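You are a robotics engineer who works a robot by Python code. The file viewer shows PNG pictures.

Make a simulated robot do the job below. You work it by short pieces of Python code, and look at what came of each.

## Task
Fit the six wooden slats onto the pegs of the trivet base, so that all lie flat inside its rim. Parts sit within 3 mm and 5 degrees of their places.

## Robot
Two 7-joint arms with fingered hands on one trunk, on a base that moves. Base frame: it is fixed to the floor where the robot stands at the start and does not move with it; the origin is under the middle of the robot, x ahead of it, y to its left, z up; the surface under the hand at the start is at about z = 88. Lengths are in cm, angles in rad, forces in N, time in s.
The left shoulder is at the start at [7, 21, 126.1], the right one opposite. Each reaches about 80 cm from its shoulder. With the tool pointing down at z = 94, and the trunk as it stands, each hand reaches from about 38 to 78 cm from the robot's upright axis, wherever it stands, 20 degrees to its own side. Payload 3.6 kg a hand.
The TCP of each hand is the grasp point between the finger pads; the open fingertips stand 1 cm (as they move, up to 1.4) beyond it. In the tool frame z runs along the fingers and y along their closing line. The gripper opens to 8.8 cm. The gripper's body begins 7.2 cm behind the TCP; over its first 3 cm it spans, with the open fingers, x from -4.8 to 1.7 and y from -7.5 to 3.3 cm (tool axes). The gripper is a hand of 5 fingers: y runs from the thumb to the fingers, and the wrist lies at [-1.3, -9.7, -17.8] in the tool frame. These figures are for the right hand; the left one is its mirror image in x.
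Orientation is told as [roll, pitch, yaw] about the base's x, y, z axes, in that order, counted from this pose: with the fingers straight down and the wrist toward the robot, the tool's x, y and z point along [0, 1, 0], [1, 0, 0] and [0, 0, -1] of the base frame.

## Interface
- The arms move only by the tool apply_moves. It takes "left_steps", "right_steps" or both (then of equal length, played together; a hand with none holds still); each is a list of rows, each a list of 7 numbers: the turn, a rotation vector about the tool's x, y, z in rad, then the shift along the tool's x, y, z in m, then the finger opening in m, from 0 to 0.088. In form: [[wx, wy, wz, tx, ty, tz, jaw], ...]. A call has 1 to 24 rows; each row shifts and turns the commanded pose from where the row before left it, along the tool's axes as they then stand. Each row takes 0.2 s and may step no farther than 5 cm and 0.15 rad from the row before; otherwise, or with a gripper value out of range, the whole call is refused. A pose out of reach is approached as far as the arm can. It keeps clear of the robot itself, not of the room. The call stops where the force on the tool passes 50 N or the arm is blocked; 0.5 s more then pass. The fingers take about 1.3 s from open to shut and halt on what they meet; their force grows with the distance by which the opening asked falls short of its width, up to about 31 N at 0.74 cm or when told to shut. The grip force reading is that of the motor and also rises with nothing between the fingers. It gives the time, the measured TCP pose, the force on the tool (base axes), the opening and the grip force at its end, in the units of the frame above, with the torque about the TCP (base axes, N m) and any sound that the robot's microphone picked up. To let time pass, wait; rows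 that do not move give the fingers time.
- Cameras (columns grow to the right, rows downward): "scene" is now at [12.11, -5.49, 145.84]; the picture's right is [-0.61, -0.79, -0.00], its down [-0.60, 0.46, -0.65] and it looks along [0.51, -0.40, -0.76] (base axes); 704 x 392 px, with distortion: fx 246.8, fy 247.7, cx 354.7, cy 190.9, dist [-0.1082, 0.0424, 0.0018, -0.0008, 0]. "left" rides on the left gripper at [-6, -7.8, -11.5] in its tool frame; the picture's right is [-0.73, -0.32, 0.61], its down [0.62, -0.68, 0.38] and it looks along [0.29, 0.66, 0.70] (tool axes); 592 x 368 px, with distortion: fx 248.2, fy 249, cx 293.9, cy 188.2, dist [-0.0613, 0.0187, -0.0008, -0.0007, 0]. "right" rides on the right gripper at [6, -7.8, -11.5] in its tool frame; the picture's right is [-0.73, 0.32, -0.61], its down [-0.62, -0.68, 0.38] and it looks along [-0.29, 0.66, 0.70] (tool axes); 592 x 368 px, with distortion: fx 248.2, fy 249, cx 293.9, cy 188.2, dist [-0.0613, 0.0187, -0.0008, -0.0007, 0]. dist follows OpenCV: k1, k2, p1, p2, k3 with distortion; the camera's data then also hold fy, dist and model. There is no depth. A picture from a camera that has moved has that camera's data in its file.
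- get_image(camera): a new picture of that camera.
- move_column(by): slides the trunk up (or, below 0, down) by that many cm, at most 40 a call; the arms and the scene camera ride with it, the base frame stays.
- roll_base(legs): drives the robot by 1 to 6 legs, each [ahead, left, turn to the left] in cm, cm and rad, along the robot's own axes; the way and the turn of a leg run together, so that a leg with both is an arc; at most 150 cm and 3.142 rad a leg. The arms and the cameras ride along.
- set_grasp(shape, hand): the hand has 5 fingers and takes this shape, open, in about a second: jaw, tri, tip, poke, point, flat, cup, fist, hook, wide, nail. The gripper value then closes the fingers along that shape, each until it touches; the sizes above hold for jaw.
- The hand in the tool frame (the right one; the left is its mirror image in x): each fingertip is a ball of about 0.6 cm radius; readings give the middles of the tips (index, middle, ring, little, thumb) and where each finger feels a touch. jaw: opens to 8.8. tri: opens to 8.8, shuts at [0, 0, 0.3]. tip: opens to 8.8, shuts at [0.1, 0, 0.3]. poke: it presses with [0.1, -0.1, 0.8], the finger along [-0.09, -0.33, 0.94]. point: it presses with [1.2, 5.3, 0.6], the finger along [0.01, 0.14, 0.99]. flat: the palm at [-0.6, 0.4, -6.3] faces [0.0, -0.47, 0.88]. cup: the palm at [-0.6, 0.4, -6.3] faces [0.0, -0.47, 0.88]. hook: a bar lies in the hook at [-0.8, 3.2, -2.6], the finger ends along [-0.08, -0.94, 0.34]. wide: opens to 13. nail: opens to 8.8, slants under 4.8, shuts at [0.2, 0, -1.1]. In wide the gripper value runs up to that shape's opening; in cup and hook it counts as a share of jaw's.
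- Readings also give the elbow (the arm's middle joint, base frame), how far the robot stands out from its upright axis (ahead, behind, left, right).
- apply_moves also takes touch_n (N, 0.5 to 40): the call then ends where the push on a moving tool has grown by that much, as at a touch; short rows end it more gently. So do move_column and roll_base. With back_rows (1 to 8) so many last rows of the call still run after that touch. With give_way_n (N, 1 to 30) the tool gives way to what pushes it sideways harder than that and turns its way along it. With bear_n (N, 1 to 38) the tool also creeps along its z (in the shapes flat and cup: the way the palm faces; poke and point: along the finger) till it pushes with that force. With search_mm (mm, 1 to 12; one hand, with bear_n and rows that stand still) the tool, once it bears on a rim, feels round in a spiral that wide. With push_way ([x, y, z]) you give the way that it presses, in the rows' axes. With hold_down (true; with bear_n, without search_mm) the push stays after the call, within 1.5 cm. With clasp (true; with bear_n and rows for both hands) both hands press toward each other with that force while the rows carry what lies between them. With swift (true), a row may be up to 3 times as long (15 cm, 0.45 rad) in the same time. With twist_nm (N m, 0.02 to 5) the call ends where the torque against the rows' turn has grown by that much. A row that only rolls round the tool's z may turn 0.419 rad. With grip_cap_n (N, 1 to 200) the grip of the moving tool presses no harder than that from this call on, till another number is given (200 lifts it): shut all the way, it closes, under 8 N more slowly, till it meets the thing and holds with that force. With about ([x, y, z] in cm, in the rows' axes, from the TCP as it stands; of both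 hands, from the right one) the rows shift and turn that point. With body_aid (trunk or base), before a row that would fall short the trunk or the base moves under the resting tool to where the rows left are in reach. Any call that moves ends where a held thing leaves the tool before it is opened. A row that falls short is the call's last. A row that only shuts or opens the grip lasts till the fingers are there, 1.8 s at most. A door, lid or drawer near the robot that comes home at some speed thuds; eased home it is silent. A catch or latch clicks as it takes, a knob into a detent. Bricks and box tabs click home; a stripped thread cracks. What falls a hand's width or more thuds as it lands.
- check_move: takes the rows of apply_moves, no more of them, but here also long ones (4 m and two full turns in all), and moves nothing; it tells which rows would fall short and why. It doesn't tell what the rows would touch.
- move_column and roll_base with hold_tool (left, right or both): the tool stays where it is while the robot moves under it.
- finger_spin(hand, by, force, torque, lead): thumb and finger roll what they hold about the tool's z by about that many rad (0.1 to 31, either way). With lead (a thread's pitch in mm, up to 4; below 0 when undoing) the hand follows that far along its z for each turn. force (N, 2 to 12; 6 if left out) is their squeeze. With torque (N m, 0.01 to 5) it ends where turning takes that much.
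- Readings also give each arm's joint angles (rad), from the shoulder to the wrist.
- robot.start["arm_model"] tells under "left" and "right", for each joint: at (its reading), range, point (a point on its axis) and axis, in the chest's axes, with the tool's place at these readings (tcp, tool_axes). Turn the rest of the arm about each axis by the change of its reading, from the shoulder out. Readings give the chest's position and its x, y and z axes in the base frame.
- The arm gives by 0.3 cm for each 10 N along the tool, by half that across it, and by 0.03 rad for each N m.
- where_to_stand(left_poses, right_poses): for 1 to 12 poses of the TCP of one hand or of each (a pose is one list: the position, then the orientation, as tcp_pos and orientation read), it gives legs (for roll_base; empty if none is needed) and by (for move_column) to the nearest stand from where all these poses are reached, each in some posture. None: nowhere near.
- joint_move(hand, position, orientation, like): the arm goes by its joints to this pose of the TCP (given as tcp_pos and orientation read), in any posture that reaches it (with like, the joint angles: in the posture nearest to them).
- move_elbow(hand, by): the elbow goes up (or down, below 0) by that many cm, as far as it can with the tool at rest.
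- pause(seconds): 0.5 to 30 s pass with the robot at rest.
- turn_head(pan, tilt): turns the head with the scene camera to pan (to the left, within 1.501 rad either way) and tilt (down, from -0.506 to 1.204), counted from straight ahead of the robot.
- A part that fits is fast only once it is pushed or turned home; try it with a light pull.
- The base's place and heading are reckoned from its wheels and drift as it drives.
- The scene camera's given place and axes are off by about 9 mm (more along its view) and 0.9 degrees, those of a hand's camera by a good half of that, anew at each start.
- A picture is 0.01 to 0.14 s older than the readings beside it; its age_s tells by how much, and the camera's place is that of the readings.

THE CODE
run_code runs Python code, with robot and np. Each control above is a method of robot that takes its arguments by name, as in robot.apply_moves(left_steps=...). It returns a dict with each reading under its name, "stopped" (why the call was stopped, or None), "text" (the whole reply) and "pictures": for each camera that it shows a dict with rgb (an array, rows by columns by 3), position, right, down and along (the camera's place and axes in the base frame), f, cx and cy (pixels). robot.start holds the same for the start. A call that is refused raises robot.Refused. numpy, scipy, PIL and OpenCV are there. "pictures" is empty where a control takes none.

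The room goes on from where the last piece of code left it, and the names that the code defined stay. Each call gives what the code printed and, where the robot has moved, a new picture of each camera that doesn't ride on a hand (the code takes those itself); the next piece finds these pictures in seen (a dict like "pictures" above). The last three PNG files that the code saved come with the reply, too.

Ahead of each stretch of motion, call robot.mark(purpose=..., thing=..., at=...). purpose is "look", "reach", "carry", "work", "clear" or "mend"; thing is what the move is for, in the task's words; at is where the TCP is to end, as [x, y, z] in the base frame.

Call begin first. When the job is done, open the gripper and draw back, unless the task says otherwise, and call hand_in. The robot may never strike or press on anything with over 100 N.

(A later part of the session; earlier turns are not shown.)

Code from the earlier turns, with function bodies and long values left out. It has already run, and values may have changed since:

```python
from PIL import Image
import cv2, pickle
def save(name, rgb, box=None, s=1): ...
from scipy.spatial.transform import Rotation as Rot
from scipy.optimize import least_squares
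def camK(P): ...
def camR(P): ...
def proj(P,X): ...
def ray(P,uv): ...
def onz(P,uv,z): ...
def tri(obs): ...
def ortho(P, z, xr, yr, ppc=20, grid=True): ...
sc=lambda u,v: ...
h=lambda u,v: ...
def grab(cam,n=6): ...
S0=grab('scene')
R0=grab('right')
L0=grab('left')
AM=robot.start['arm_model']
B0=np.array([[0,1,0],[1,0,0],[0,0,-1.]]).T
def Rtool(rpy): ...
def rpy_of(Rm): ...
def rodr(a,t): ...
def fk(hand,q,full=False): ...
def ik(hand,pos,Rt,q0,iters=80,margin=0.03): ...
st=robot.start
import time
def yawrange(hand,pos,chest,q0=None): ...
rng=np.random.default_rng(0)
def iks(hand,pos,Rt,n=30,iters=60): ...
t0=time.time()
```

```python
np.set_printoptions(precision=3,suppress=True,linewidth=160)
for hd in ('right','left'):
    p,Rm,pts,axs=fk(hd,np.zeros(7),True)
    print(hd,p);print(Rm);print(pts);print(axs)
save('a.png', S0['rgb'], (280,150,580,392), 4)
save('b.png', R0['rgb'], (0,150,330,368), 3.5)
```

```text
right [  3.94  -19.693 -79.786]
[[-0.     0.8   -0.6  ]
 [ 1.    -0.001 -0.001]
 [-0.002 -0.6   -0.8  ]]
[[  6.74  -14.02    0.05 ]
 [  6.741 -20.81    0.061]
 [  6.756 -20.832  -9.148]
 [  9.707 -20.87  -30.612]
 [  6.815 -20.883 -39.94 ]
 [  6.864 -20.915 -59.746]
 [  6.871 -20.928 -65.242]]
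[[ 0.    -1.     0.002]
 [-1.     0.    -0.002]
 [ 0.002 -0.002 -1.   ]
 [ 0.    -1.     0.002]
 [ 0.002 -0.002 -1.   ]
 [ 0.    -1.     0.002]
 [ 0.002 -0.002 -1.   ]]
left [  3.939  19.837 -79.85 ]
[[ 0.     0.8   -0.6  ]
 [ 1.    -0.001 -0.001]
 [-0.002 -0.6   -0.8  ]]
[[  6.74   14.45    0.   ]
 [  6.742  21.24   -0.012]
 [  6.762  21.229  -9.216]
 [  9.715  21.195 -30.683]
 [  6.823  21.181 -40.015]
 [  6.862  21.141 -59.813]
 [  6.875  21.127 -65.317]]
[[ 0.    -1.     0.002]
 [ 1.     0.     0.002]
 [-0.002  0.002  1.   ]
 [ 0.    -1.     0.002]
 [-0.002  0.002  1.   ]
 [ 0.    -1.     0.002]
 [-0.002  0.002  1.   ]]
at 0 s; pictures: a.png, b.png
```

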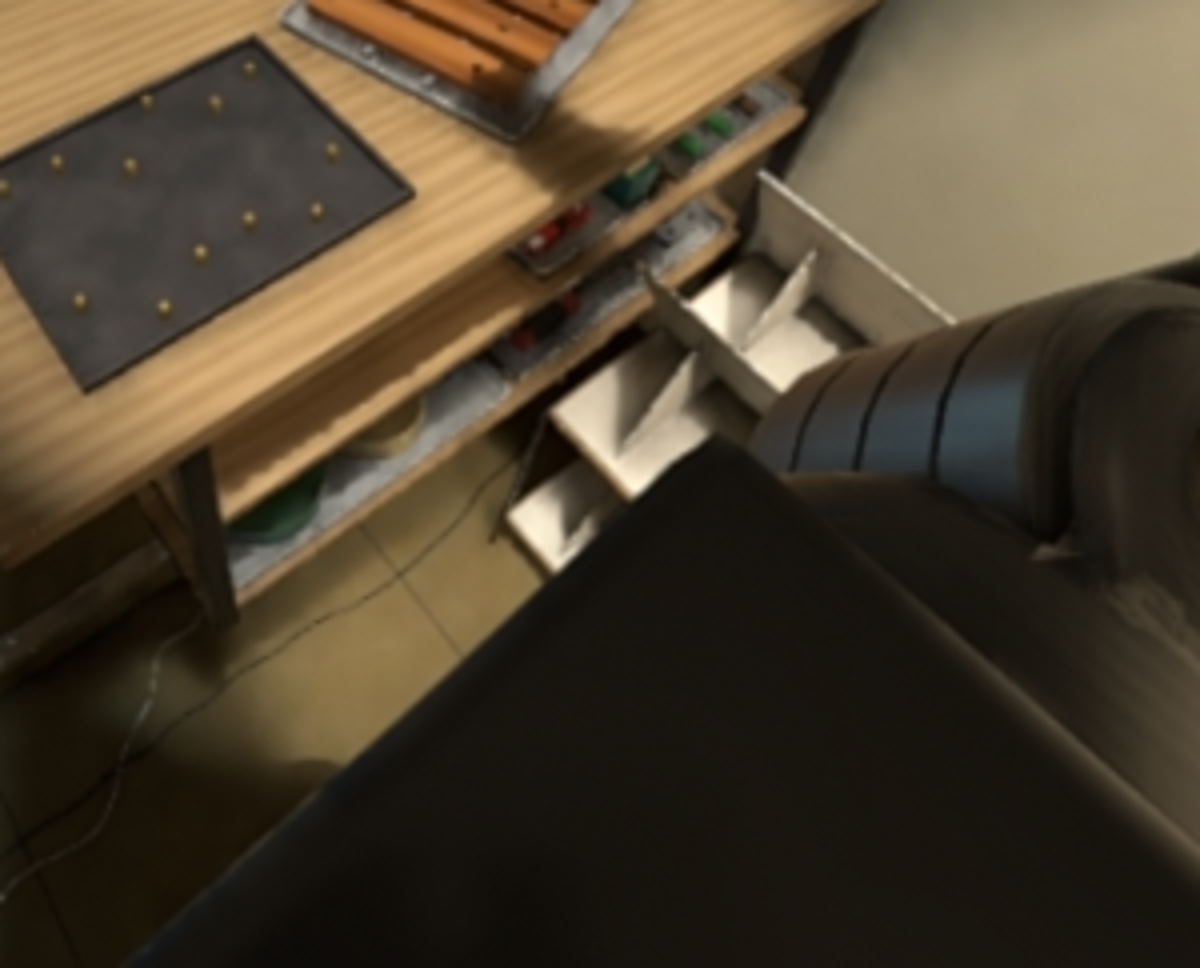

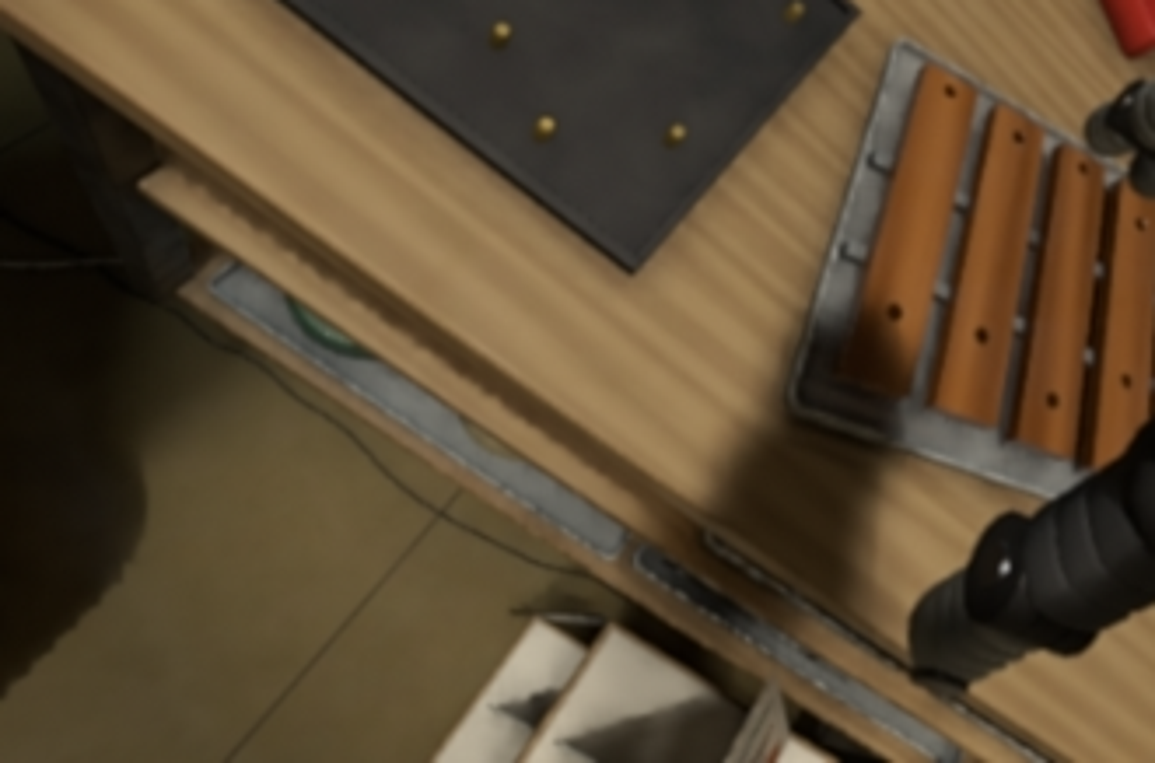

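```python
def cr(x0,y0,s): return lambda u,v:(x0+(u+.5)/s-.5,y0+(v+.5)/s-.5)
a=cr(280,150,4); b=cr(0,150,3.5)
print(tri([(S0,a(507,516)),(R0,b(537,618))]))
print(tri([(S0,a(552,414)),(R0,b(613,622))]))
print(tri([(S0,a(645,265)),(R0,b(775,680))]))
print(tri([(S0,a(493,541)),(R0,b(512,611))]))
print('floor cross',tri([(S0,a(400,574)),(R0,b(443,513))]))
print('shelf corner',tri([(S0,a(222,552)),(R0,b(138,185))]))
print('table corners', onz(S0,[sc(205,887),sc(1103,290),sc(685,52),sc(32,540),sc(173,466)],88))
# closed-form IK (right arm; left by mirror)
Sh=np.array([6.74,-20.9,0.05]); L1=30.7; L2=29.13; OFF=2.9
def Rx(t): 
    t=np.asarray(t,float); c,s=np.cos(t),np.sin(t); o=np.ones_like(t); z=0*t
    return np.stack([np.stack([o,z,z],-1),np.stack([z,c,-s],-1),np.stack([z,s,c],-1)],-2)
def Ry(t):
    t=np.asarray(t,float); c,s=np.cos(t),np.sin(t); o=np.ones_like(t); z=0*t
    return np.stack([np.stack([c,z,s],-1),np.stack([z,o,z],-1),np.stack([-s,z,c],-1)],-2)
def Rz(t):
    t=np.asarray(t,float); c,s=np.cos(t),np.sin(t); o=np.ones_like(t); z=0*t
    return np.stack([np.stack([c,-s,z],-1),np.stack([s,c,z],-1),np.stack([z,z,o],-1)],-2)
T0=np.array([[0,.8,-.6],[1,0,0],[0,-.6,-.8]]); WT=T0.T@(np.array([6.864,-20.915,-59.746])-np.array([3.94,-19.693,-79.786]))
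print(WT)
LO,HI=np.array(AM['right']['range']).T
wrap=lambda a:(a+np.pi)%(2*np.pi)-np.pi
PSI=np.radians(np.arange(0,360,4))
def aik(pos,Rt,psi=PSI):
    """right arm, chest frame. returns q[2 branches,npsi,7], margin[2,npsi], elbow[npsi,3]"""
    W=pos+Rt@WT; d=W-Sh; D=np.linalg.norm(d)
    e0=np.array([OFF,0,-L1]); f0=np.array([-OFF,0,-L2]); a_=np.linalg.norm(e0); b_=np.linalg.norm(f0)
    c=(D*D-a_*a_-b_*b_)/(2*a_*b_)
    if abs(c)>1: return None
    q4=np.arccos(c)+np.arctan(OFF/L1)+np.arctan(OFF/L2)
    w0=e0+Ry(-q4)@f0; u0=w0/np.linalg.norm(w0); n0=np.array([0,1.,0]); F0=np.c_[u0,n0,np.cross(u0,n0)]
    u=d/D; n1=np.cross([0,0,1.],u); n1/=np.linalg.norm(n1); n2=np.cross(u,n1)
    n=np.cos(psi)[:,None]*n1+np.sin(psi)[:,None]*n2
    F=np.stack([np.broadcast_to(u,n.shape),n,np.cross(u,n)],-1)
    Rs=F@F0.T
    e=Rot.from_matrix(Rs).as_euler('YXZ'); q123=-e
    Rw=np.swapaxes(Rs@Ry(-q4),1,2)@Rt@T0.T
    e=Rot.from_matrix(Rw).as_euler('ZYZ'); qa=-e; qb=np.c_[wrap(qa[:,0]+np.pi),-qa[:,1],wrap(qa[:,2]+np.pi)]
    Q=np.stack([np.c_[q123,np.full(len(psi),q4),qa],np.c_[q123,np.full(len(psi),q4),qb]])
    return Q,np.minimum(Q-LO,HI-Q).min(-1),Rs@e0+Sh
import warnings; warnings.filterwarnings('ignore')
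Q,mg,E=aik(np.array([55,-28,92.])-[0,0,126],Rtool([0,0,np.pi/2]))
i=np.unravel_index(mg.argmax(),mg.shape); print(Q[i],mg[i],fk('right',Q[i]))
for cz in (120,126,133,140):
  print('chest',cz)
  for yaw in (-90,-76,90,104):
    print(' yaw',yaw)
    for x in (42,48,54,60):
        s=''
        for y in range(30,-76,-5):
            o=aik(np.array([x,y,91.-cz]),Rtool([0,0,np.radians(yaw)]))
            m=-1 if o is None else o[1].max()
            s+=' .' if m<0 else ' %d'%min(9,int(m*20))
        print('   x',x,s)
print('        ',' '.join(str(y) for y in range(30,-76,-5)))
```

```text
(array([ 34.248, -59.356,  11.533]), [array([0.8, 0.3]), array([ 0.3, -1.3])])
(array([ 34.636, -59.878,  41.698]), [array([0.7, 0.3]), array([ 0.2, -1.3])])
(array([ 33.832, -64.609,  68.406]), [array([1.2, 0.3]), array([ 0.1, -2.3])])
(array([ 33.999, -57.614,   5.306]), [array([0.6, 0.3]), array([ 0.2, -1. ])])
floor cross (array([ 39.414, -44.977,   1.774]), [array([0.5, 0.3]), array([ 0.3, -0.9])])
shelf corner (array([ 39.043, -17.3  ,  63.558]), [array([-1.6, -1.5]), array([-2.3,  3.2])])
table corners [[ 37.4    -3.259  88.   ]
 [ 35.12  -97.375  88.   ]
 [ 94.265 -98.57   88.   ]
 [ 68.384  -4.411  88.   ]
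 [ 68.562 -16.243  88.   ]]
[ -1.222  -9.685 -17.786]
[ 1.534  0.763 -2.142  1.047 -0.519  1.037  1.39 ] 0.3763696407623882 (array([ 55.02 , -28.001, -33.898]), array([[-1.   , -0.   ,  0.002],
       [-0.   ,  1.   , -0.004],
       [-0.002, -0.004, -1.   ]]))
chest 120
 yaw -90
   x 42  . . . . . . 1 2 2 1 0 0 . . 0 2 4 6 9 9 9 9
   x 48  . . . . . . 0 1 1 0 0 0 0 0 1 3 5 7 9 9 9 .
   x 54  . . . . . . . . 0 0 1 0 0 1 2 4 6 8 9 9 . .
   x 60  . . . . . . . . . . 0 1 1 2 3 5 7 9 . . . .
 yaw -76
   x 42  . . . . . 0 2 2 2 1 1 0 . . 0 2 5 7 9 9 9 9
   x 48  . . . . . . 1 1 1 1 1 1 0 0 1 3 5 7 9 9 9 7
   x 54  . . . . . . 0 1 1 1 1 1 1 2 2 3 5 7 9 9 . .
   x 60  . . . . . . . 0 1 1 1 2 2 2 3 5 7 9 9 . . .
 yaw 90
   x 42  0 4 8 9 9 9 9 9 9 9 9 9 8 6 5 3 1 . . . . .
   x 48  . 2 6 9 9 9 9 9 9 9 9 9 8 6 4 2 . . . . . .
   x 54  . . 2 7 9 9 9 9 9 9 9 8 6 4 1 . . . . . . .
   x 60  . . . . 5 9 9 9 9 8 6 5 2 . . . . . . . . .
 yaw 104
   x 42  . 3 7 9 9 9 9 9 9 9 9 7 6 4 2 1 . . . . . .
   x 48  . 0 5 8 9 9 9 9 9 9 8 7 5 3 1 . . . . . . .
   x 54  . . . 4 8 9 9 9 8 7 6 5 3 1 . . . . . . . .
   x 60  . . . . . . 5 5 4 3 2 . . . . . . . . . . .
chest 126
 yaw -90
   x 42  . . . . . . 1 1 1 1 0 0 0 0 0 2 4 7 9 9 9 9
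   x 48  . . . . . . 0 1 1 1 1 1 1 1 1 3 5 7 9 9 9 .
   x 54  . . . . . . . 0 0 1 1 1 1 2 2 4 6 8 9 5 . .
   x 60  . . . . . . . . . 0 1 1 2 2 4 6 8 5 . . . .
 yaw -76
   x 42  . . . . . . 1 2 1 1 1 0 0 0 0 3 5 7 9 9 9 9
   x 48  . . . . . . 1 1 1 2 1 1 1 1 2 3 5 7 9 9 9 .
   x 54  . . . . . . 0 1 1 2 1 2 2 3 3 4 6 8 9 9 . .
   x 60  . . . . . . . 0 1 2 2 3 3 4 4 5 7 9 . . . .
 yaw 90
   x 42  . 3 7 9 9 9 9 9 9 9 9 9 9 8 6 5 2 . . . . .
   x 48  . 1 5 9 9 9 9 9 9 9 9 9 9 7 5 2 . . . . . .
   x 54  . . . 5 9 9 9 9 9 9 9 9 7 5 1 . . . . . . .
   x 60  . . . . . 7 9 9 9 8 7 4 . . . . . . . . . .
 yaw 104
   x 42  . 2 6 9 9 9 9 9 9 9 9 9 7 6 4 2 . . . . . .
   x 48  . . 3 7 9 9 9 9 9 9 9 8 6 4 2 . . . . . . .
   x 54  . . . 2 7 9 9 9 9 8 7 5 3 1 . . . . . . . .
   x 60  . . . . . . . 4 4 3 0 . . . . . . . . . . .
chest 133
 yaw -90
   x 42  . . . . . . 1 1 1 1 1 1 1 1 2 3 5 7 9 9 9 .
   x 48  . . . . . . 0 1 1 1 1 2 2 2 3 4 6 8 9 9 . .
   x 54  . . . . . . . 0 1 1 1 2 3 3 4 5 7 9 7 . . .
   x 60  . . . . . . . . . 1 2 2 3 4 5 8 . . . . . .
 yaw -76
   x 42  . . . . . . 1 1 1 1 1 1 1 1 2 4 5 7 9 9 9 .
   x 48  . . . . . . 1 1 2 2 2 2 2 3 4 5 7 8 9 9 3 .
   x 54  . . . . . . 0 1 2 2 2 3 3 4 5 6 8 9 9 . . .
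   x 60  . . . . . . . . 2 3 3 4 4 5 6 7 9 . . . . .
 yaw 90
   x 42  . 2 6 9 9 9 9 9 9 9 9 9 9 9 8 5 2 . . . . .
   x 48  . . 3 7 9 9 9 9 9 9 9 9 9 8 6 1 . . . . . .
   x 54  . . . . 7 9 9 9 9 9 9 9 7 4 . . . . . . . .
   x 60  . . . . . . . 5 7 6 . . . . . . . . . . . .
 yaw 104
   x 42  . 0 5 8 9 9 9 9 9 9 9 9 9 8 5 3 . . . . . .
   x 48  . . . 5 9 9 9 9 9 9 9 9 7 5 2 . . . . . . .
   x 54  . . . . . 8 9 9 9 8 7 5 2 . . . . . . . . .
   x 60  . . . . . . . . . . . . . . . . . . . . . .
chest 140
 yaw -90
   x 42  . . . . . . 0 1 2 2 2 2 2 3 4 5 6 8 9 9 . .
   x 48  . . . . . . . 1 1 2 2 3 3 4 5 6 7 9 9 . . .
   x 54  . . . . . . . . 1 2 3 3 4 5 6 7 9 . . . . .
   x 60  . . . . . . . . . . . . . . . . . . . . . .
 yaw -76
   x 42  . . . . . . 1 1 1 1 1 2 2 3 4 6 8 9 9 9 6 .
   x 48  . . . . . . 1 2 2 2 3 3 4 4 5 7 9 9 9 . . .
   x 54  . . . . . . . 2 3 3 4 4 5 6 7 8 9 9 . . . .
   x 60  . . . . . . . . . . 5 5 6 7 8 . . . . . . .
 yaw 90
   x 42  . . 4 8 9 9 9 9 9 9 9 9 9 9 8 4 . . . . . .
   x 48  . . . 4 8 9 9 9 9 9 9 9 9 7 1 . . . . . . .
   x 54  . . . . . 5 9 9 9 9 9 7 . . . . . . . . . .
   x 60  . . . . . . . . . . . . . . . . . . . . . .
 yaw 104
   x 42  . . 2 6 9 9 9 9 9 9 9 9 9 8 5 0 . . . . . .
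   x 48  . . . . 6 9 9 9 9 9 9 9 7 3 . . . . . . . .
   x 54  . . . . . . . 5 7 6 . . . . . . . . . . . .
   x 60  . . . . . . . . . . . . . . . . . . . . . .
         30 25 20 15 10 5 0 -5 -10 -15 -20 -25 -30 -35 -40 -45 -50 -55 -60 -65 -70 -75
at 0 s; pictures: none, as the robot has not moved
```

```python
def zoom(Pp,uv,r=12,s=20,gain=1.0):
    u,v=int(round(uv[0])),int(round(uv[1]))
    pad=cv2.copyMakeBorder(Pp['rgb'],r,r,r,r,cv2.BORDER_CONSTANT)
    im=pad[v:v+2*r+1,u:u+2*r+1]
    im=cv2.resize(np.clip(im*gain,0,255).astype(np.uint8),None,fx=s,fy=s,interpolation=cv2.INTER_CUBIC)
    for k in range(-r,r+1):
        if (u+k)%5==0: c=int((k+r+.5)*s); cv2.line(im,(c,0),(c,8),(0,255,255),1); cv2.putText(im,str(u+k),(c-14,22),0,.45,(0,255,255),1)
        if (v+k)%5==0: c=int((k+r+.5)*s); cv2.line(im,(0,c),(8,c),(0,255,255),1); cv2.putText(im,str(v+k),(10,c+4),0,.45,(0,255,255),1)
    return im
def sheet(ims,n):
    while len(ims)%n: ims=ims+[np.zeros_like(ims[0])]
    return np.vstack([np.hstack(ims[i:i+n]) for i in range(0,len(ims),n)])
Image.fromarray(sheet([zoom(L0,p,10,20,1.4) for p in [(460,205),(492,186),(551,135),(554,186),(542,295),(431,201)]],3)).save('a.png')
Image.fromarray(sheet([zoom(R0,p,10,20,1.6) for p in [(138,71),(76,97),(79,130),(157,88),(24,101),(181,224)]],3)).save('b.png')
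```

```text
at 0 s; pictures: a.png, b.png
```

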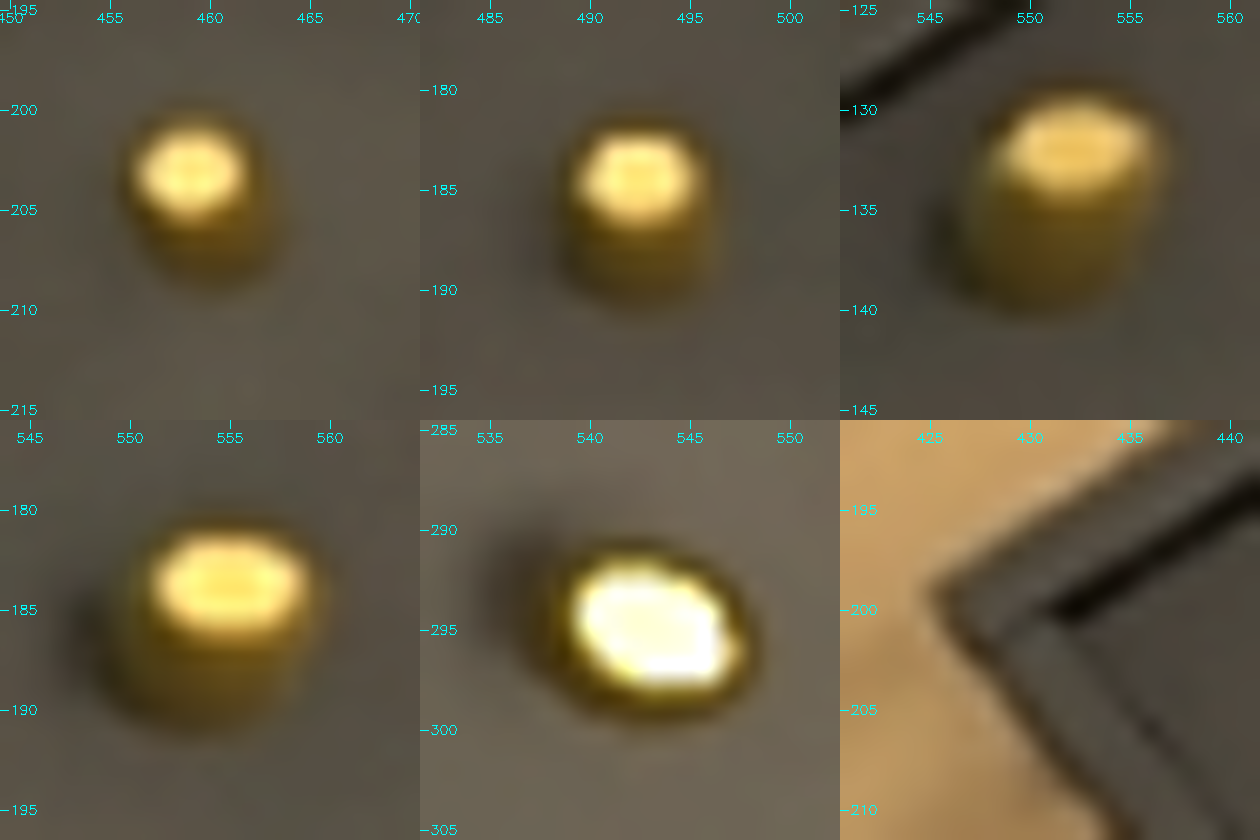

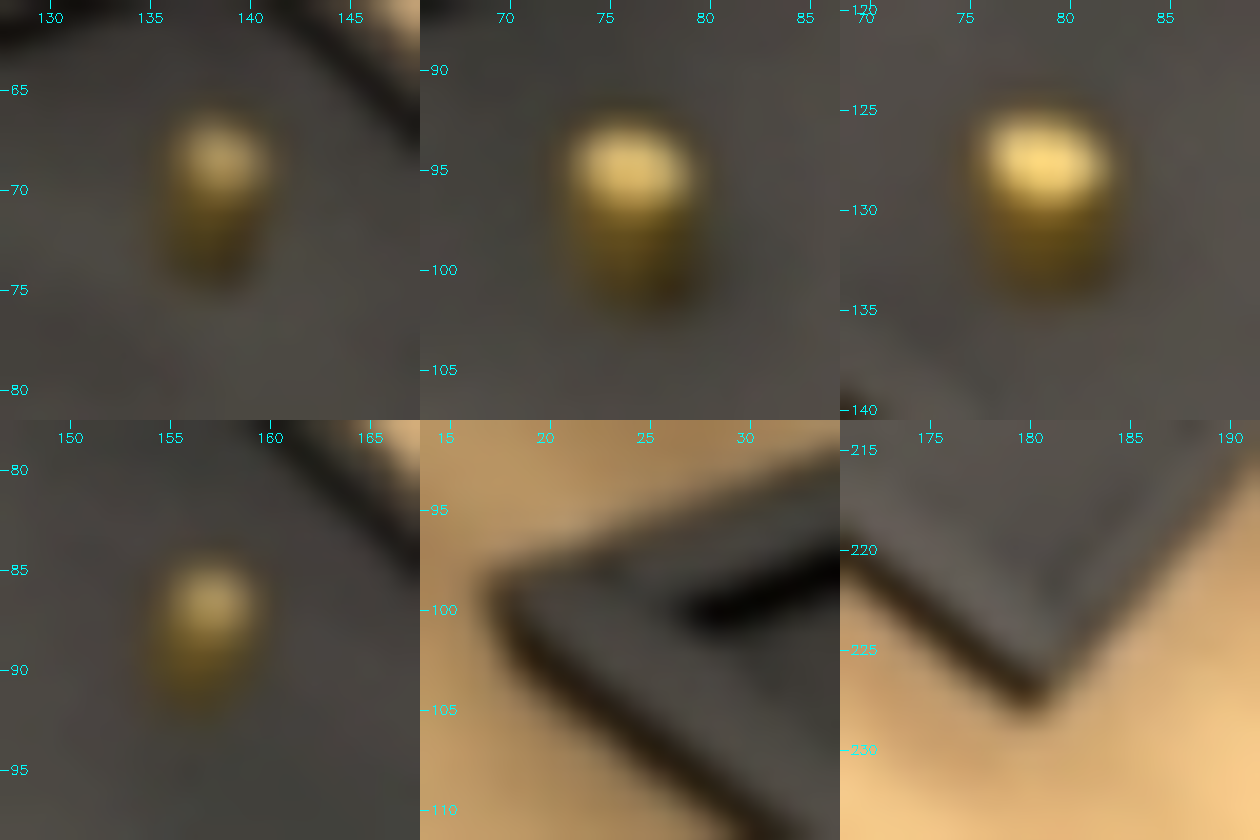

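```python
def refine_peg(Pp,uv,r=4):
    # centre of the bright brass top
    im=Pp['rgb'].astype(float); u,v=int(round(uv[0])),int(round(uv[1]))
    if u-r<0 or v-r<0 or u+r>=im.shape[1] or v+r>=im.shape[0]: return None
    g=(im[...,0]+im[...,1])/2
    w=g[v-r:v+r+1,u-r:u+r+1]; j=np.unravel_index(cv2.GaussianBlur(w,(0,0),1).argmax(),w.shape)
    v,u=v-r+j[0],u-r+j[1]; r2=r+2
    if u-r2<0 or v-r2<0 or u+r2>=im.shape[1] or v+r2>=im.shape[0]: return None
    w=g[v-r2:v+r2+1,u-r2:u+r2+1]; bg=np.median(w); mx=w.max()
    m=np.clip((w-bg)/(mx-bg)-0.5,0,0.25)
    n,lab=cv2.connectedComponents((m>0).astype(np.uint8)); m=m*(lab==lab[r2,r2])
    yy,xx=np.mgrid[-r2:r2+1,-r2:r2+1]
    return np.array([u+(m*xx).sum()/m.sum(),v+(m*yy).sum()/m.sum()])
def refine_hole(Pp,uv,r=3,r2=None):
    im=Pp['rgb'].astype(float); u,v=int(round(uv[0])),int(round(uv[1]))
    r2=r2 or r+1
    if u-r-r2<0 or v-r-r2<0 or u+r+r2>=im.shape[1] or v+r+r2>=im.shape[0]: return None
    g=im[...,0]
    w=cv2.GaussianBlur(g,(0,0),0.8)[v-r:v+r+1,u-r:u+r+1]; j=np.unravel_index(w.argmin(),w.shape)
    v,u=v-r+j[0],u-r+j[1]
    w=g[v-r2:v+r2+1,u-r2:u+r2+1]; bg=np.percentile(w,65); mn=w.min()
    m=np.clip((bg-w)/(bg-mn)-0.35,0,0.35)
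    n,lab=cv2.connectedComponents((m>0).astype(np.uint8)); m=m*(lab==lab[r2,r2])
    yy,xx=np.mgrid[-r2:r2+1,-r2:r2+1]
    return np.array([u+(m*xx).sum()/m.sum(),v+(m*yy).sum()/m.sum()])
# peg names: p<row><f|n> (row 1 = leftmost), holes: <A..F><f|n>
pS={'p1f':(204,507),'p2f':(257,482),'p3f':(331,485),'p4f':(347,420),'p5f':(416,422),'p6f':(450,387),'p1n':(280,621),'p2n':(364,627),'p3n':(401,572),'p4n':(449,539),'p5n':(517,530),'p6n':(533,470)}
pR={'p1f':(277,138),'p2f':(315,174),'p3f':(325,225),'p4f':(397,233),'p5f':(413,282),'p6f':(455,305),'p1n':(153,191),'p2n':(158,257),'p3n':(236,281),'p4n':(286,318),'p5n':(312,371),'p6n':(387,375)}
pL={'p1f':(459,203),'p2f':(492,184),'p4f':(552,132),'p3f':(555,184),'p1n':(543,295)}
oS={k:refine_peg(S0,sc(*v),1) for k,v in pS.items()}
oR={k:refine_peg(R0,h(*v),2) for k,v in pR.items()}
oL={k:refine_peg(L0,v,3) for k,v in pL.items()}
a=cr(340,100,10)
for k,v in {'Af':(226,486),'An':(594,671),'Bf':(328,413),'Bn':(656,568),'Cf':(402,335),'Cn':(784,511),'Df':(518,285),'Dn':(781,398),'Ef':(636,241),'En':(926,360),'Ff':(738,194),'Fn':(963,284)}.items(): oS[k]=np.array(a(*v))
a=cr(215,150,7)
for k,v in {'Af':(394,181),'An':(284,624),'Bf':(531,274),'Bn':(458,670),'Cf':(660,335),'Cn':(599,800),'Df':(776,446),'Dn':(748,762),'Ef':(880,560)}.items(): oR[k]=refine_hole(R0,a(*v),2)
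print(oS,oR,oL)
def adj(Pp,d):
    Q=dict(Pp); M=camR(Pp)@Rot.from_rotvec(d[3:]).as_matrix().T
    Q['right'],Q['down'],Q['along']=M; Q['position']=np.asarray(Pp['position'])+d[:3]; return Q
names=sorted(oS)
x0=np.r_[np.zeros(18),89,89.5,np.concatenate([onz(S0,oS[k],89)[0,:2] for k in names])]
def unpack0(x):
    cams=[adj(c,x[6*i:6*i+6]) for i,c in enumerate((S0,R0,L0))]
    pts={k:np.r_[x[20+2*i:22+2*i],x[18] if k[0]=='p' else x[19]] for i,k in enumerate(names)}
    return cams,pts
def res0(x):
    cams,pts=unpack0(x); r=[]
    for c,o in zip(cams,(oS,oR,oL)):
        ks=list(o); r.append(((proj(c,[pts[k] for k in ks])-np.array([o[k] for k in ks]))/0.25).ravel())
    r.append(x[:18]/np.r_[[.6]*3,[.01]*3,[.35]*3,[.006]*3,[.35]*3,[.006]*3])
    return np.concatenate(r)
sol=least_squares(res0,x0); cams0,pts0=unpack0(sol.x)
print(sol.x[:20], np.sqrt(np.mean(sol.fun[:-18]**2))*.25)
cov=np.linalg.inv(sol.jac.T@sol.jac); print(np.sqrt(np.diag(cov))[:22])
for k in ['p1','p2','p3','p4','p5','p6']+list('ABCDEF'):
    d=pts0[k+'f']-pts0[k+'n']; print(k,pts0[k+'f'],pts0[k+'n'],round(np.linalg.norm(d),2),round(np.degrees(np.arctan2(d[1],d[0])),1))
for k in ('p4f','p3f','p1f','p2f'):
    X=pts0[k]; print(k,proj(cams0[2],[X,X-[0,0,1],X+[.5,0,0],X+[0,.5,0]])-proj(cams0[2],X))
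for k in ('p1f','p1n','p2n'):
    X=pts0[k]; print(k,proj(cams0[1],[X,X-[0,0,1],X+[.5,0,0],X+[0,.5,0]])-proj(cams0[1],X))
Image.fromarray(ortho(cams0[0],sol.x[19],(40,78),(-86,-42),26)).save('a.png')
Image.fromarray(ortho(cams0[1],sol.x[19],(40,78),(-86,-42),26)).save('b.png')
```

```text
{'p1f': array([280.267, 195.661]), 'p2f': array([293.58, 189.58]), 'p3f': array([312.327, 190.524]), 'p4f': array([nan, nan]), 'p5f': array([333.493, 174.621]), 'p6f': array([nan, nan]), 'p1n': array([299.5, 224.5]), 'p2n': array([nan, nan]), 'p3n': array([329.566, 212.434]), 'p4n': array([nan, nan]), 'p5n': array([358.652, 201.639]), 'p6n': array([362.5, 186.5]), 'Af': array([362.15, 148.15]), 'An': array([398.95, 166.65]), 'Bf': array([372.35, 140.85]), 'Bn': array([405.15, 156.35]), 'Cf': array([379.75, 133.05]), 'Cn': array([417.95, 150.65]), 'Df': array([391.35, 128.05]), 'Dn': array([417.65, 139.35]), 'Ef': array([403.15, 123.65]), 'En': array([432.15, 135.55]), 'Ff': array([413.35, 118.95]), 'Fn': array([435.85, 127.95])} {'p1f': array([138.686,  68.596]), 'p2f': array([157.047,  86.737]), 'p3f': array([162.577, 111.844]), 'p4f': array([198.754, 116.415]), 'p5f': array([205.972, 140.456]), 'p6f': array([227.352, 151.932]), 'p1n': array([76.157, 94.988]), 'p2n': array([ 78.69 , 127.727]), 'p3n': array([117.734, 140.158]), 'p4n': array([143.053, 158.018]), 'p5n': array([155.824, 184.971]), 'p6n': array([193.247, 187.124]), 'Af': array([270.981, 175.754]), 'An': array([254.633, 239.063]), 'Bf': array([290.685, 188.958]), 'Bn': array([280.151, 245.475]), 'Cf': array([309.981, 197.533]), 'Cn': array([300.058, 263.922]), 'Df': array([325.281, 213.806]), 'Dn': array([321.478, 258.434]), 'Ef': array([340.436, 229.843])} {'p1f': array([459.135, 203.096]), 'p2f': array([492.415, 184.342]),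 'p4f': array([552.275, 131.94 ]), 'p3f': array([554.976, 183.634]), 'p1n': array([543.246, 294.987])}
Traceback (most recent call last):
  File "code9", line 54, in <module>
    sol=least_squares(res0,x0); cams0,pts0=unpack0(sol.x)
ValueError: Initial guess is outside of provided bounds
at 0 s; pictures: none, as the robot has not moved
```

```python
def refine_peg(Pp,uv,r=4,r2=None,thr=0.5):
    im=Pp['rgb'].astype(float); u,v=int(round(uv[0])),int(round(uv[1]))
    r2=r2 or r+2
    if u-r<3 or v-r<3 or u+r+3>=im.shape[1] or v+r+3>=im.shape[0]: return None
    g=(im[...,0]+im[...,1])/2
    w=cv2.GaussianBlur(g,(0,0),1)[v-r:v+r+1,u-r:u+r+1]; j=np.unravel_index(w.argmax(),w.shape)
    v,u=v-r+j[0],u-r+j[1]
    if u-r2<0 or v-r2<0 or u+r2>=im.shape[1] or v+r2>=im.shape[0]: return None
    w=g[v-r2:v+r2+1,u-r2:u+r2+1]; bg=np.percentile(w,30); mx=w[r2-1:r2+2,r2-1:r2+2].max()
    m=np.clip((w-bg)/(mx-bg)-thr,0,0.3)
    n,lab=cv2.connectedComponents((m>0).astype(np.uint8)); m=m*(lab==lab[r2,r2])
    yy,xx=np.mgrid[-r2:r2+1,-r2:r2+1]
    if m.sum()==0: return None
    return np.array([u+(m*xx).sum()/m.sum(),v+(m*yy).sum()/m.sum()])
for k,v in pS.items(): oS[k]=refine_peg(S0,sc(*v),1,2,0.35)
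print({k:oS[k] for k in pS})
x0=np.r_[np.zeros(18),89,89.5,np.concatenate([onz(S0,oS[k],89)[0,:2] for k in names])]
sol=least_squares(res0,x0); cams0,pts0=unpack0(sol.x)
print(sol.x[:20], np.sqrt(np.mean(sol.fun[:-18]**2))*.25)
cov=np.linalg.inv(sol.jac.T@sol.jac); print(np.sqrt(np.diag(cov))[:22])
for k in ['p1','p2','p3','p4','p5','p6']+list('ABCDEF'):
    d=pts0[k+'f']-pts0[k+'n']; print(k,pts0[k+'f'],pts0[k+'n'],round(np.linalg.norm(d),2),round(np.degrees(np.arctan2(d[1],d[0])),1))
for k in ('p4f','p3f','p1f','p2f'):
    X=pts0[k]; print(k,(proj(cams0[2],[X-[0,0,1],X+[.5,0,0],X+[0,.5,0]])-proj(cams0[2],X)).tolist())
for k in ('p1f','p1n','p2n'):
    X=pts0[k]; print(k,(proj(cams0[1],[X-[0,0,1],X+[.5,0,0],X+[0,.5,0]])-proj(cams0[1],X)).tolist())
Image.fromarray(ortho(cams0[0],sol.x[19],(40,78),(-86,-42),26)).save('a.png')
Image.fromarray(ortho(cams0[1],sol.x[19],(40,78),(-86,-42),26)).save('b.png')
```

```text
{'p1f': array([280.246, 195.777]), 'p2f': array([293.551, 189.612]), 'p3f': array([312.246, 190.49 ]), 'p4f': array([316.459, 174.486]), 'p5f': array([333.544, 174.765]), 'p6f': array([341.852, 166.291]), 'p1n': array([299.504, 224.437]), 'p2n': array([320.575, 225.829]), 'p3n': array([329.578, 212.427]), 'p4n': array([341.741, 203.728]), 'p5n': array([358.581, 201.647]), 'p6n': array([362.547, 186.606])}
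[-0.523  0.11   0.417  0.002 -0.002 -0.015 -0.155  0.48  -0.02  -0.004 -0.002  0.008  0.333 -0.517 -0.122 -0.007 -0.002  0.002 89.795 90.902] 0.09120675822788721
[0.392 0.381 0.37  0.004 0.004 0.004 0.265 0.303 0.259 0.004 0.004 0.004 0.301 0.282 0.262 0.005 0.006 0.004 0.545 0.576 0.498 0.441]
p1 [ 61.734 -16.615  89.795] [ 49.376 -16.029  89.795] 12.37 -2.7
p2 [ 61.318 -21.006  89.795] [ 45.41  -20.289  89.795] 15.92 -2.6
p3 [ 57.533 -25.24   89.795] [ 47.62  -24.788  89.795] 9.92 -2.6
p4 [ 62.474 -29.87   89.795] [ 47.855 -29.221  89.795] 14.63 -2.5
p5 [ 58.941 -34.116  89.795] [ 45.458 -33.538  89.795] 13.5 -2.5
p6 [ 60.284 -38.551  89.795] [ 49.227 -38.107  89.795] 11.07 -2.3
A [ 62.161 -48.66   90.902] [ 47.769 -52.148  90.902] 14.81 13.6
B [ 63.028 -54.108  90.902] [ 49.946 -57.371  90.902] 13.48 14.0
C [ 64.96  -59.425  90.902] [ 49.323 -63.041  90.902] 16.05 13.0
D [ 64.358 -64.968  90.902] [ 53.555 -67.679  90.902] 11.14 14.1
E [ 63.653 -70.679  90.902] [ 51.766 -73.816  90.902] 12.29 14.8
F [ 63.501 -76.364  90.902] [ 53.999 -78.792  90.902] 9.81 14.3
p4f [[-1.2410668335151058, 4.476981812271646], [-4.105715922216632, -2.201487925545308], [-4.122906662361402, 2.813745332425981]]
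p3f [[-1.422125428564982, 3.481707213417195], [-4.39232355181241, -2.956366515067913], [-4.438857830558959, 2.7770094529339246]]
p1f [[0.872240787317196, 2.561105408571791], [-2.7589633741421835, -2.722315741866396], [-3.3740072893168644, 2.3014961882976195]]
p2f [[0.16673552680867942, 3.090542748910906], [-3.210088666654997, -2.6495605504751154], [-3.6234014906630136, 2.46903722876246]]
p1f [[-0.9108213906211233, 3.8067510978911656], [1.9714407480627187, -0.9625535677122485], [-2.318616010051926, -1.9934515428638093]]
p1n [[0.09728054303363365, 4.163595868064604], [2.9162343982698644, -1.3995160894685483], [-3.0519847271420986, -2.3685881994231437]]
p2n [[0.06542433220150201, 3.717704660467575], [2.9903777324896623, -1.7554538068273615], [-3.1622356008480494, -2.3593980554030196]]
at 0 s; pictures: a.png, b.png
```

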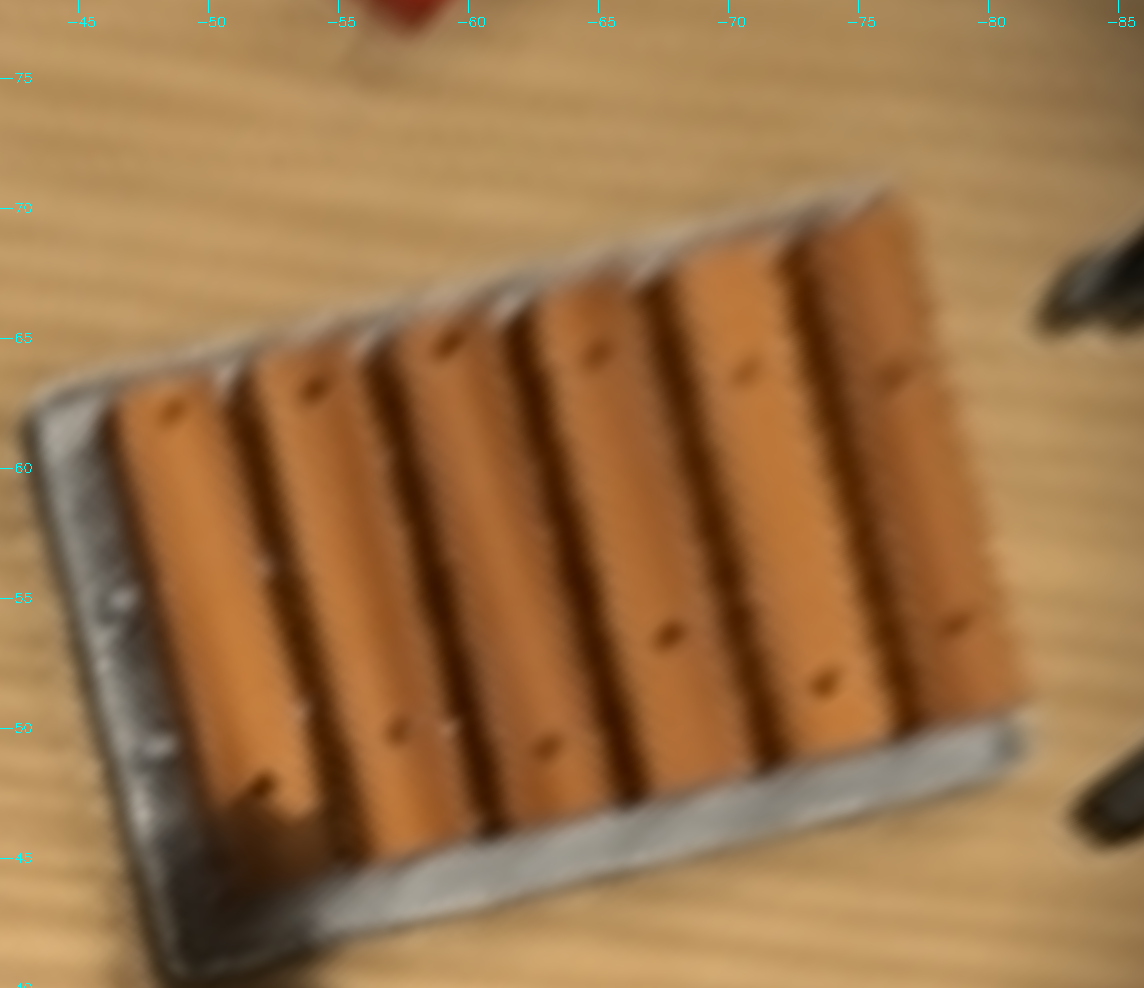

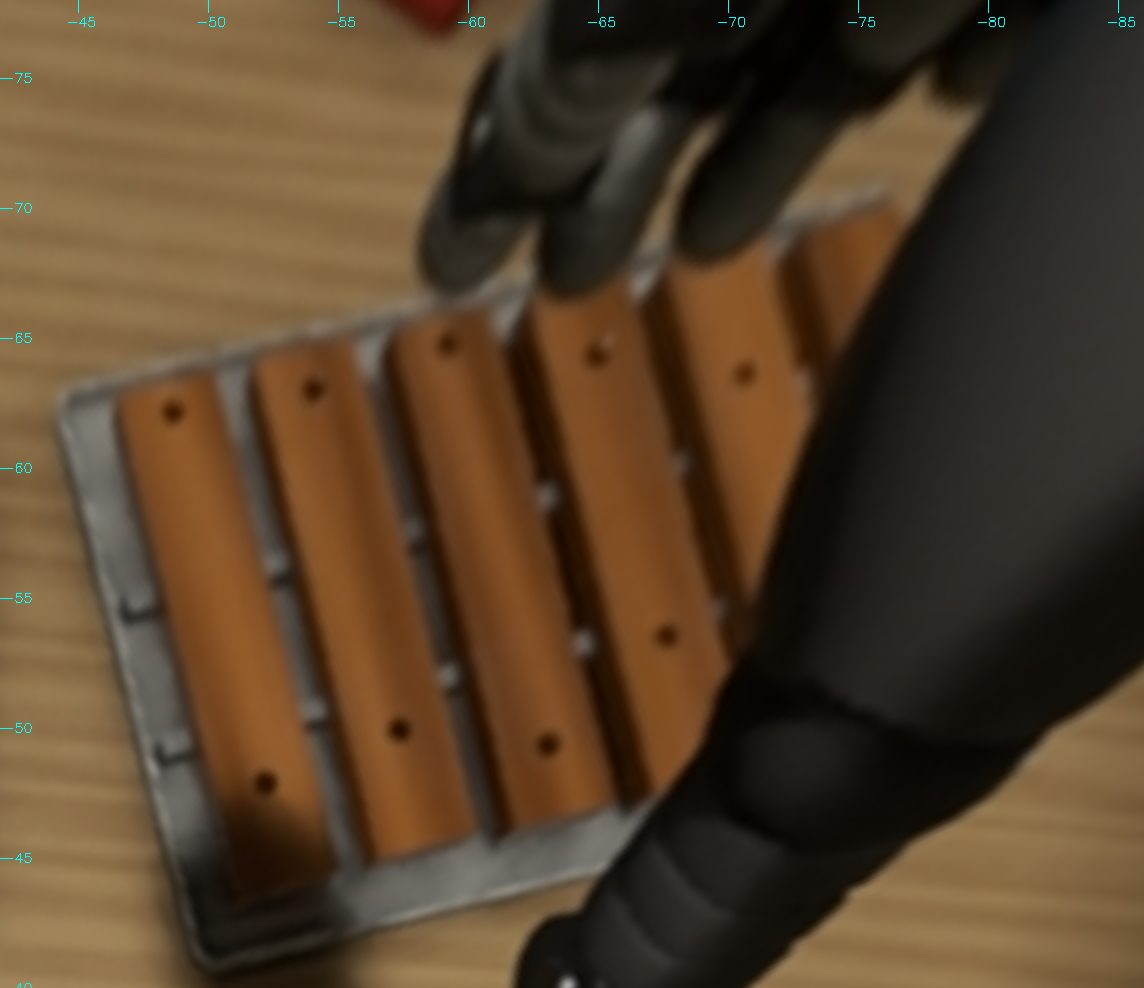

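```python
Image.fromarray(ortho(cams0[1],89.2,(40,68),(-44,-10),32)).save('a.png')
SC={'A':(53.7,-50.7),'B':(55.0,-56.1),'C':(56.3,-61.4),'D':(57.6,-66.7),'E':(58.8,-72.0),'F':(60.1,-77.2)}
RC={i+1:(53.9-0.19*i,-16.24-4.41*i) for i in range(6)}
JOB={'A':(4,0),'B':(5,1),'C':(2,1),'D':(6,0),'E':(1,1),'F':(3,0)}
def best(pos,yaw,stand,lean=0):
    bx,by,hd,cz=stand; Rb=Rz(hd)
    Rt=Rb.T@Rtool([0,0,np.radians(yaw)])@Ry(lean)
    o=aik(Rb.T@(np.array(pos,float)-[bx,by,cz]),Rt)
    if o is None: return -1,None,None
    Q,mg,E=o; i=np.unravel_index(mg.argmax(),mg.shape); return mg[i],Q[i],E[i[1]]
for stand in [(5,-24,0,126),(5,-24,0,132),(5,-24,0,136),(5,-20,0,130),(5,-18,0,130),(5,-24,.15,130),(5,-24,-.15,130),(0,-24,0,128),(7,-20,0,134),(7,-24,0,136)]:
    s=str(stand)+'\n'
    for k,(row,fl) in JOB.items():
        s+='   %s pick-76 %.2f/%.2f pick104 %.2f/%.2f | place-92 %.2f/%.2f place88 %.2f/%.2f  flip %d\n'%(k,*[best([*SC[k],z],y,stand)[0] for y in (-76,104) for z in (90.5,96)],*[best([*RC[row],z],y,stand)[0] for y in (-92.5,87.5) for z in (90,95)],fl)
    print(s)
```

```text
(5, -24, 0, 126)
   A pick-76 0.08/0.07 pick104 0.37/0.33 | place-92 0.04/0.05 place88 0.72/0.70  flip 0
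   B pick-76 0.12/0.07 pick104 0.26/0.23 | place-92 0.07/0.07 place88 0.72/0.66  flip 1
   C pick-76 0.14/0.09 pick104 0.10/0.08 | place-92 -0.06/-0.05 place88 0.76/0.72  flip 1
   D pick-76 0.21/0.13 pick104 -1.00/-0.18 | place-92 0.06/0.06 place88 0.68/0.65  flip 0
   E pick-76 0.26/0.25 pick104 -1.00/-1.00 | place-92 -0.19/-0.18 place88 0.67/0.69  flip 1
   F pick-76 0.39/0.37 pick104 -1.00/-1.00 | place-92 0.02/0.01 place88 0.74/0.72  flip 0

(5, -24, 0, 132)
   A pick-76 0.12/0.08 pick104 0.41/0.38 | place-92 0.05/0.04 place88 0.77/0.72  flip 0
   B pick-76 0.17/0.12 pick104 0.28/0.26 | place-92 0.08/0.07 place88 0.75/0.73  flip 1
   C pick-76 0.20/0.14 pick104 0.05/0.10 | place-92 -0.08/-0.06 place88 0.74/0.75  flip 1
   D pick-76 0.28/0.22 pick104 -1.00/-1.00 | place-92 0.08/0.07 place88 0.71/0.68  flip 0
   E pick-76 0.37/0.27 pick104 -1.00/-1.00 | place-92 -1.00/-0.20 place88 0.61/0.66  flip 1
   F pick-76 0.46/0.39 pick104 -1.00/-1.00 | place-92 0.01/0.02 place88 0.76/0.75  flip 0

(5, -24, 0, 136)
   A pick-76 0.16/0.11 pick104 0.42/0.41 | place-92 0.05/0.04 place88 0.79/0.76  flip 0
   B pick-76 0.20/0.16 pick104 0.26/0.28 | place-92 0.08/0.08 place88 0.76/0.75  flip 1
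   C pick-76 0.25/0.18 pick104 -1.00/0.08 | place-92 -1.00/-0.07 place88 0.69/0.74  flip 1
   D pick-76 0.33/0.26 pick104 -1.00/-1.00 | place-92 0.11/0.08 place88 0.74/0.71  flip 0
   E pick-76 0.43/0.35 pick104 -1.00/-1.00 | place-92 -1.00/-1.00 place88 0.55/0.62  flip 1
   F pick-76 0.54/0.43 pick104 -1.00/-1.00 | place-92 0.01/0.02 place88 0.80/0.76  flip 0

(5, -20, 0, 130)
   A pick-76 0.13/0.09 pick104 0.34/0.30 | place-92 0.06/0.06 place88 0.75/0.71  flip 0
   B pick-76 0.15/0.10 pick104 0.19/0.17 | place-92 0.09/0.07 place88 0.70/0.67  flip 1
   C pick-76 0.23/0.17 pick104 -1.00/-0.03 | place-92 0.00/0.01 place88 0.76/0.73  flip 1
   D pick-76 0.31/0.23 pick104 -1.00/-1.00 | place-92 0.07/0.07 place88 0.68/0.64  flip 0
   E pick-76 0.39/0.34 pick104 -1.00/-1.00 | place-92 -0.08/-0.07 place88 0.74/0.74  flip 1
   F pick-76 0.52/0.48 pick104 -1.00/-1.00 | place-92 0.05/0.06 place88 0.75/0.72  flip 0

(5, -18, 0, 130)
   A pick-76 0.14/0.09 pick104 0.31/0.28 | place-92 0.08/0.07 place88 0.73/0.69  flip 0
   B pick-76 0.17/0.12 pick104 0.13/0.12 | place-92 0.08/0.06 place88 0.72/0.68  flip 1
   C pick-76 0.25/0.17 pick104 -1.00/-0.16 | place-92 0.03/0.03 place88 0.77/0.71  flip 1
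   D pick-76 0.33/0.26 pick104 -1.00/-1.00 | place-92 0.07/0.08 place88 0.66/0.61  flip 0
   E pick-76 0.41/0.39 pick104 -1.00/-1.00 | place-92 -0.03/-0.01 place88 0.75/0.74  flip 1
   F pick-76 0.59/0.54 pick104 -1.00/-1.00 | place-92 0.05/0.05 place88 0.73/0.73  flip 0

(5, -24, 0.15, 130)
   A pick-76 0.09/0.04 pick104 0.45/0.40 | place-92 0.07/0.07 place88 0.78/0.75  flip 0
   B pick-76 0.10/0.04 pick104 0.33/0.28 | place-92 0.08/0.05 place88 0.78/0.73  flip 1
   C pick-76 0.17/0.15 pick104 0.18/0.15 | place-92 0.00/-0.00 place88 0.79/0.77  flip 1
   D pick-76 0.26/0.25 pick104 -1.00/-0.05 | place-92 0.06/0.07 place88 0.77/0.71  flip 0
   E pick-76 0.38/0.38 pick104 -1.00/-1.00 | place-92 -0.06/-0.06 place88 0.80/0.77  flip 1
   F pick-76 0.51/0.50 pick104 -1.00/-1.00 | place-92 0.05/0.04 place88 0.81/0.75  flip 0

(5, -24, -0.15, 130)
   A pick-76 0.13/0.12 pick104 0.35/0.32 | place-92 0.01/0.02 place88 0.70/0.70  flip 0
   B pick-76 0.17/0.12 pick104 0.19/0.20 | place-92 0.05/0.06 place88 0.70/0.66  flip 1
   C pick-76 0.21/0.18 pick104 -1.00/-0.04 | place-92 -1.00/-0.21 place88 0.54/0.58  flip 1
   D pick-76 0.27/0.21 pick104 -1.00/-1.00 | place-92 0.07/0.07 place88 0.66/0.66  flip 0
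   E pick-76 0.36/0.29 pick104 -1.00/-1.00 | place-92 -1.00/-1.00 place88 0.40/0.45  flip 1
   F pick-76 0.43/0.35 pick104 -1.00/-1.00 | place-92 -0.10/-0.08 place88 0.65/0.68  flip 0

(0, -24, 0, 128)
   A pick-76 0.13/0.12 pick104 0.28/0.25 | place-92 0.01/0.00 place88 0.68/0.67  flip 0
   B pick-76 0.17/0.12 pick104 0.08/0.10 | place-92 0.05/0.04 place88 0.68/0.64  flip 1
   C pick-76 0.21/0.16 pick104 -1.00/-1.00 | place-92 -1.00/-0.17 place88 0.66/0.68  flip 1
   D pick-76 0.28/0.21 pick104 -1.00/-1.00 | place-92 0.06/0.04 place88 0.63/0.61  flip 0
   E pick-76 0.36/0.31 pick104 -1.00/-1.00 | place-92 -1.00/-1.00 place88 0.53/0.58  flip 1
   F pick-76 0.52/0.46 pick104 -1.00/-1.00 | place-92 -0.06/-0.06 place88 0.71/0.67  flip 0

(7, -20, 0, 134)
   A pick-76 0.15/0.10 pick104 0.40/0.37 | place-92 0.07/0.07 place88 0.78/0.73  flip 0
   B pick-76 0.18/0.12 pick104 0.25/0.24 | place-92 0.09/0.09 place88 0.76/0.72  flip 1
   C pick-76 0.25/0.19 pick104 -1.00/0.05 | place-92 0.02/0.02 place88 0.81/0.75  flip 1
   D pick-76 0.34/0.25 pick104 -1.00/-1.00 | place-92 0.11/0.07 place88 0.74/0.71  flip 0
   E pick-76 0.45/0.35 pick104 -1.00/-1.00 | place-92 -0.07/-0.05 place88 0.74/0.77  flip 1
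   F pick-76 0.55/0.47 pick104 -1.00/-1.00 | place-92 0.06/0.07 place88 0.78/0.77  flip 0

(7, -24, 0, 136)
   A pick-76 0.15/0.09 pick104 0.47/0.44 | place-92 0.06/0.06 place88 0.79/0.78  flip 0
   B pick-76 0.18/0.14 pick104 0.33/0.33 | place-92 0.09/0.09 place88 0.79/0.75  flip 1
   C pick-76 0.23/0.16 pick104 0.09/0.17 | place-92 -0.07/-0.05 place88 0.73/0.78  flip 1
   D pick-76 0.31/0.24 pick104 -1.00/-1.00 | place-92 0.10/0.07 place88 0.77/0.74  flip 0
   E pick-76 0.41/0.33 pick104 -1.00/-1.00 | place-92 -1.00/-0.19 place88 0.60/0.66  flip 1
   F pick-76 0.51/0.40 pick104 -1.00/-1.00 | place-92 0.01/0.04 place88 0.81/0.77  flip 0
at 0 s; pictures: a.png
```

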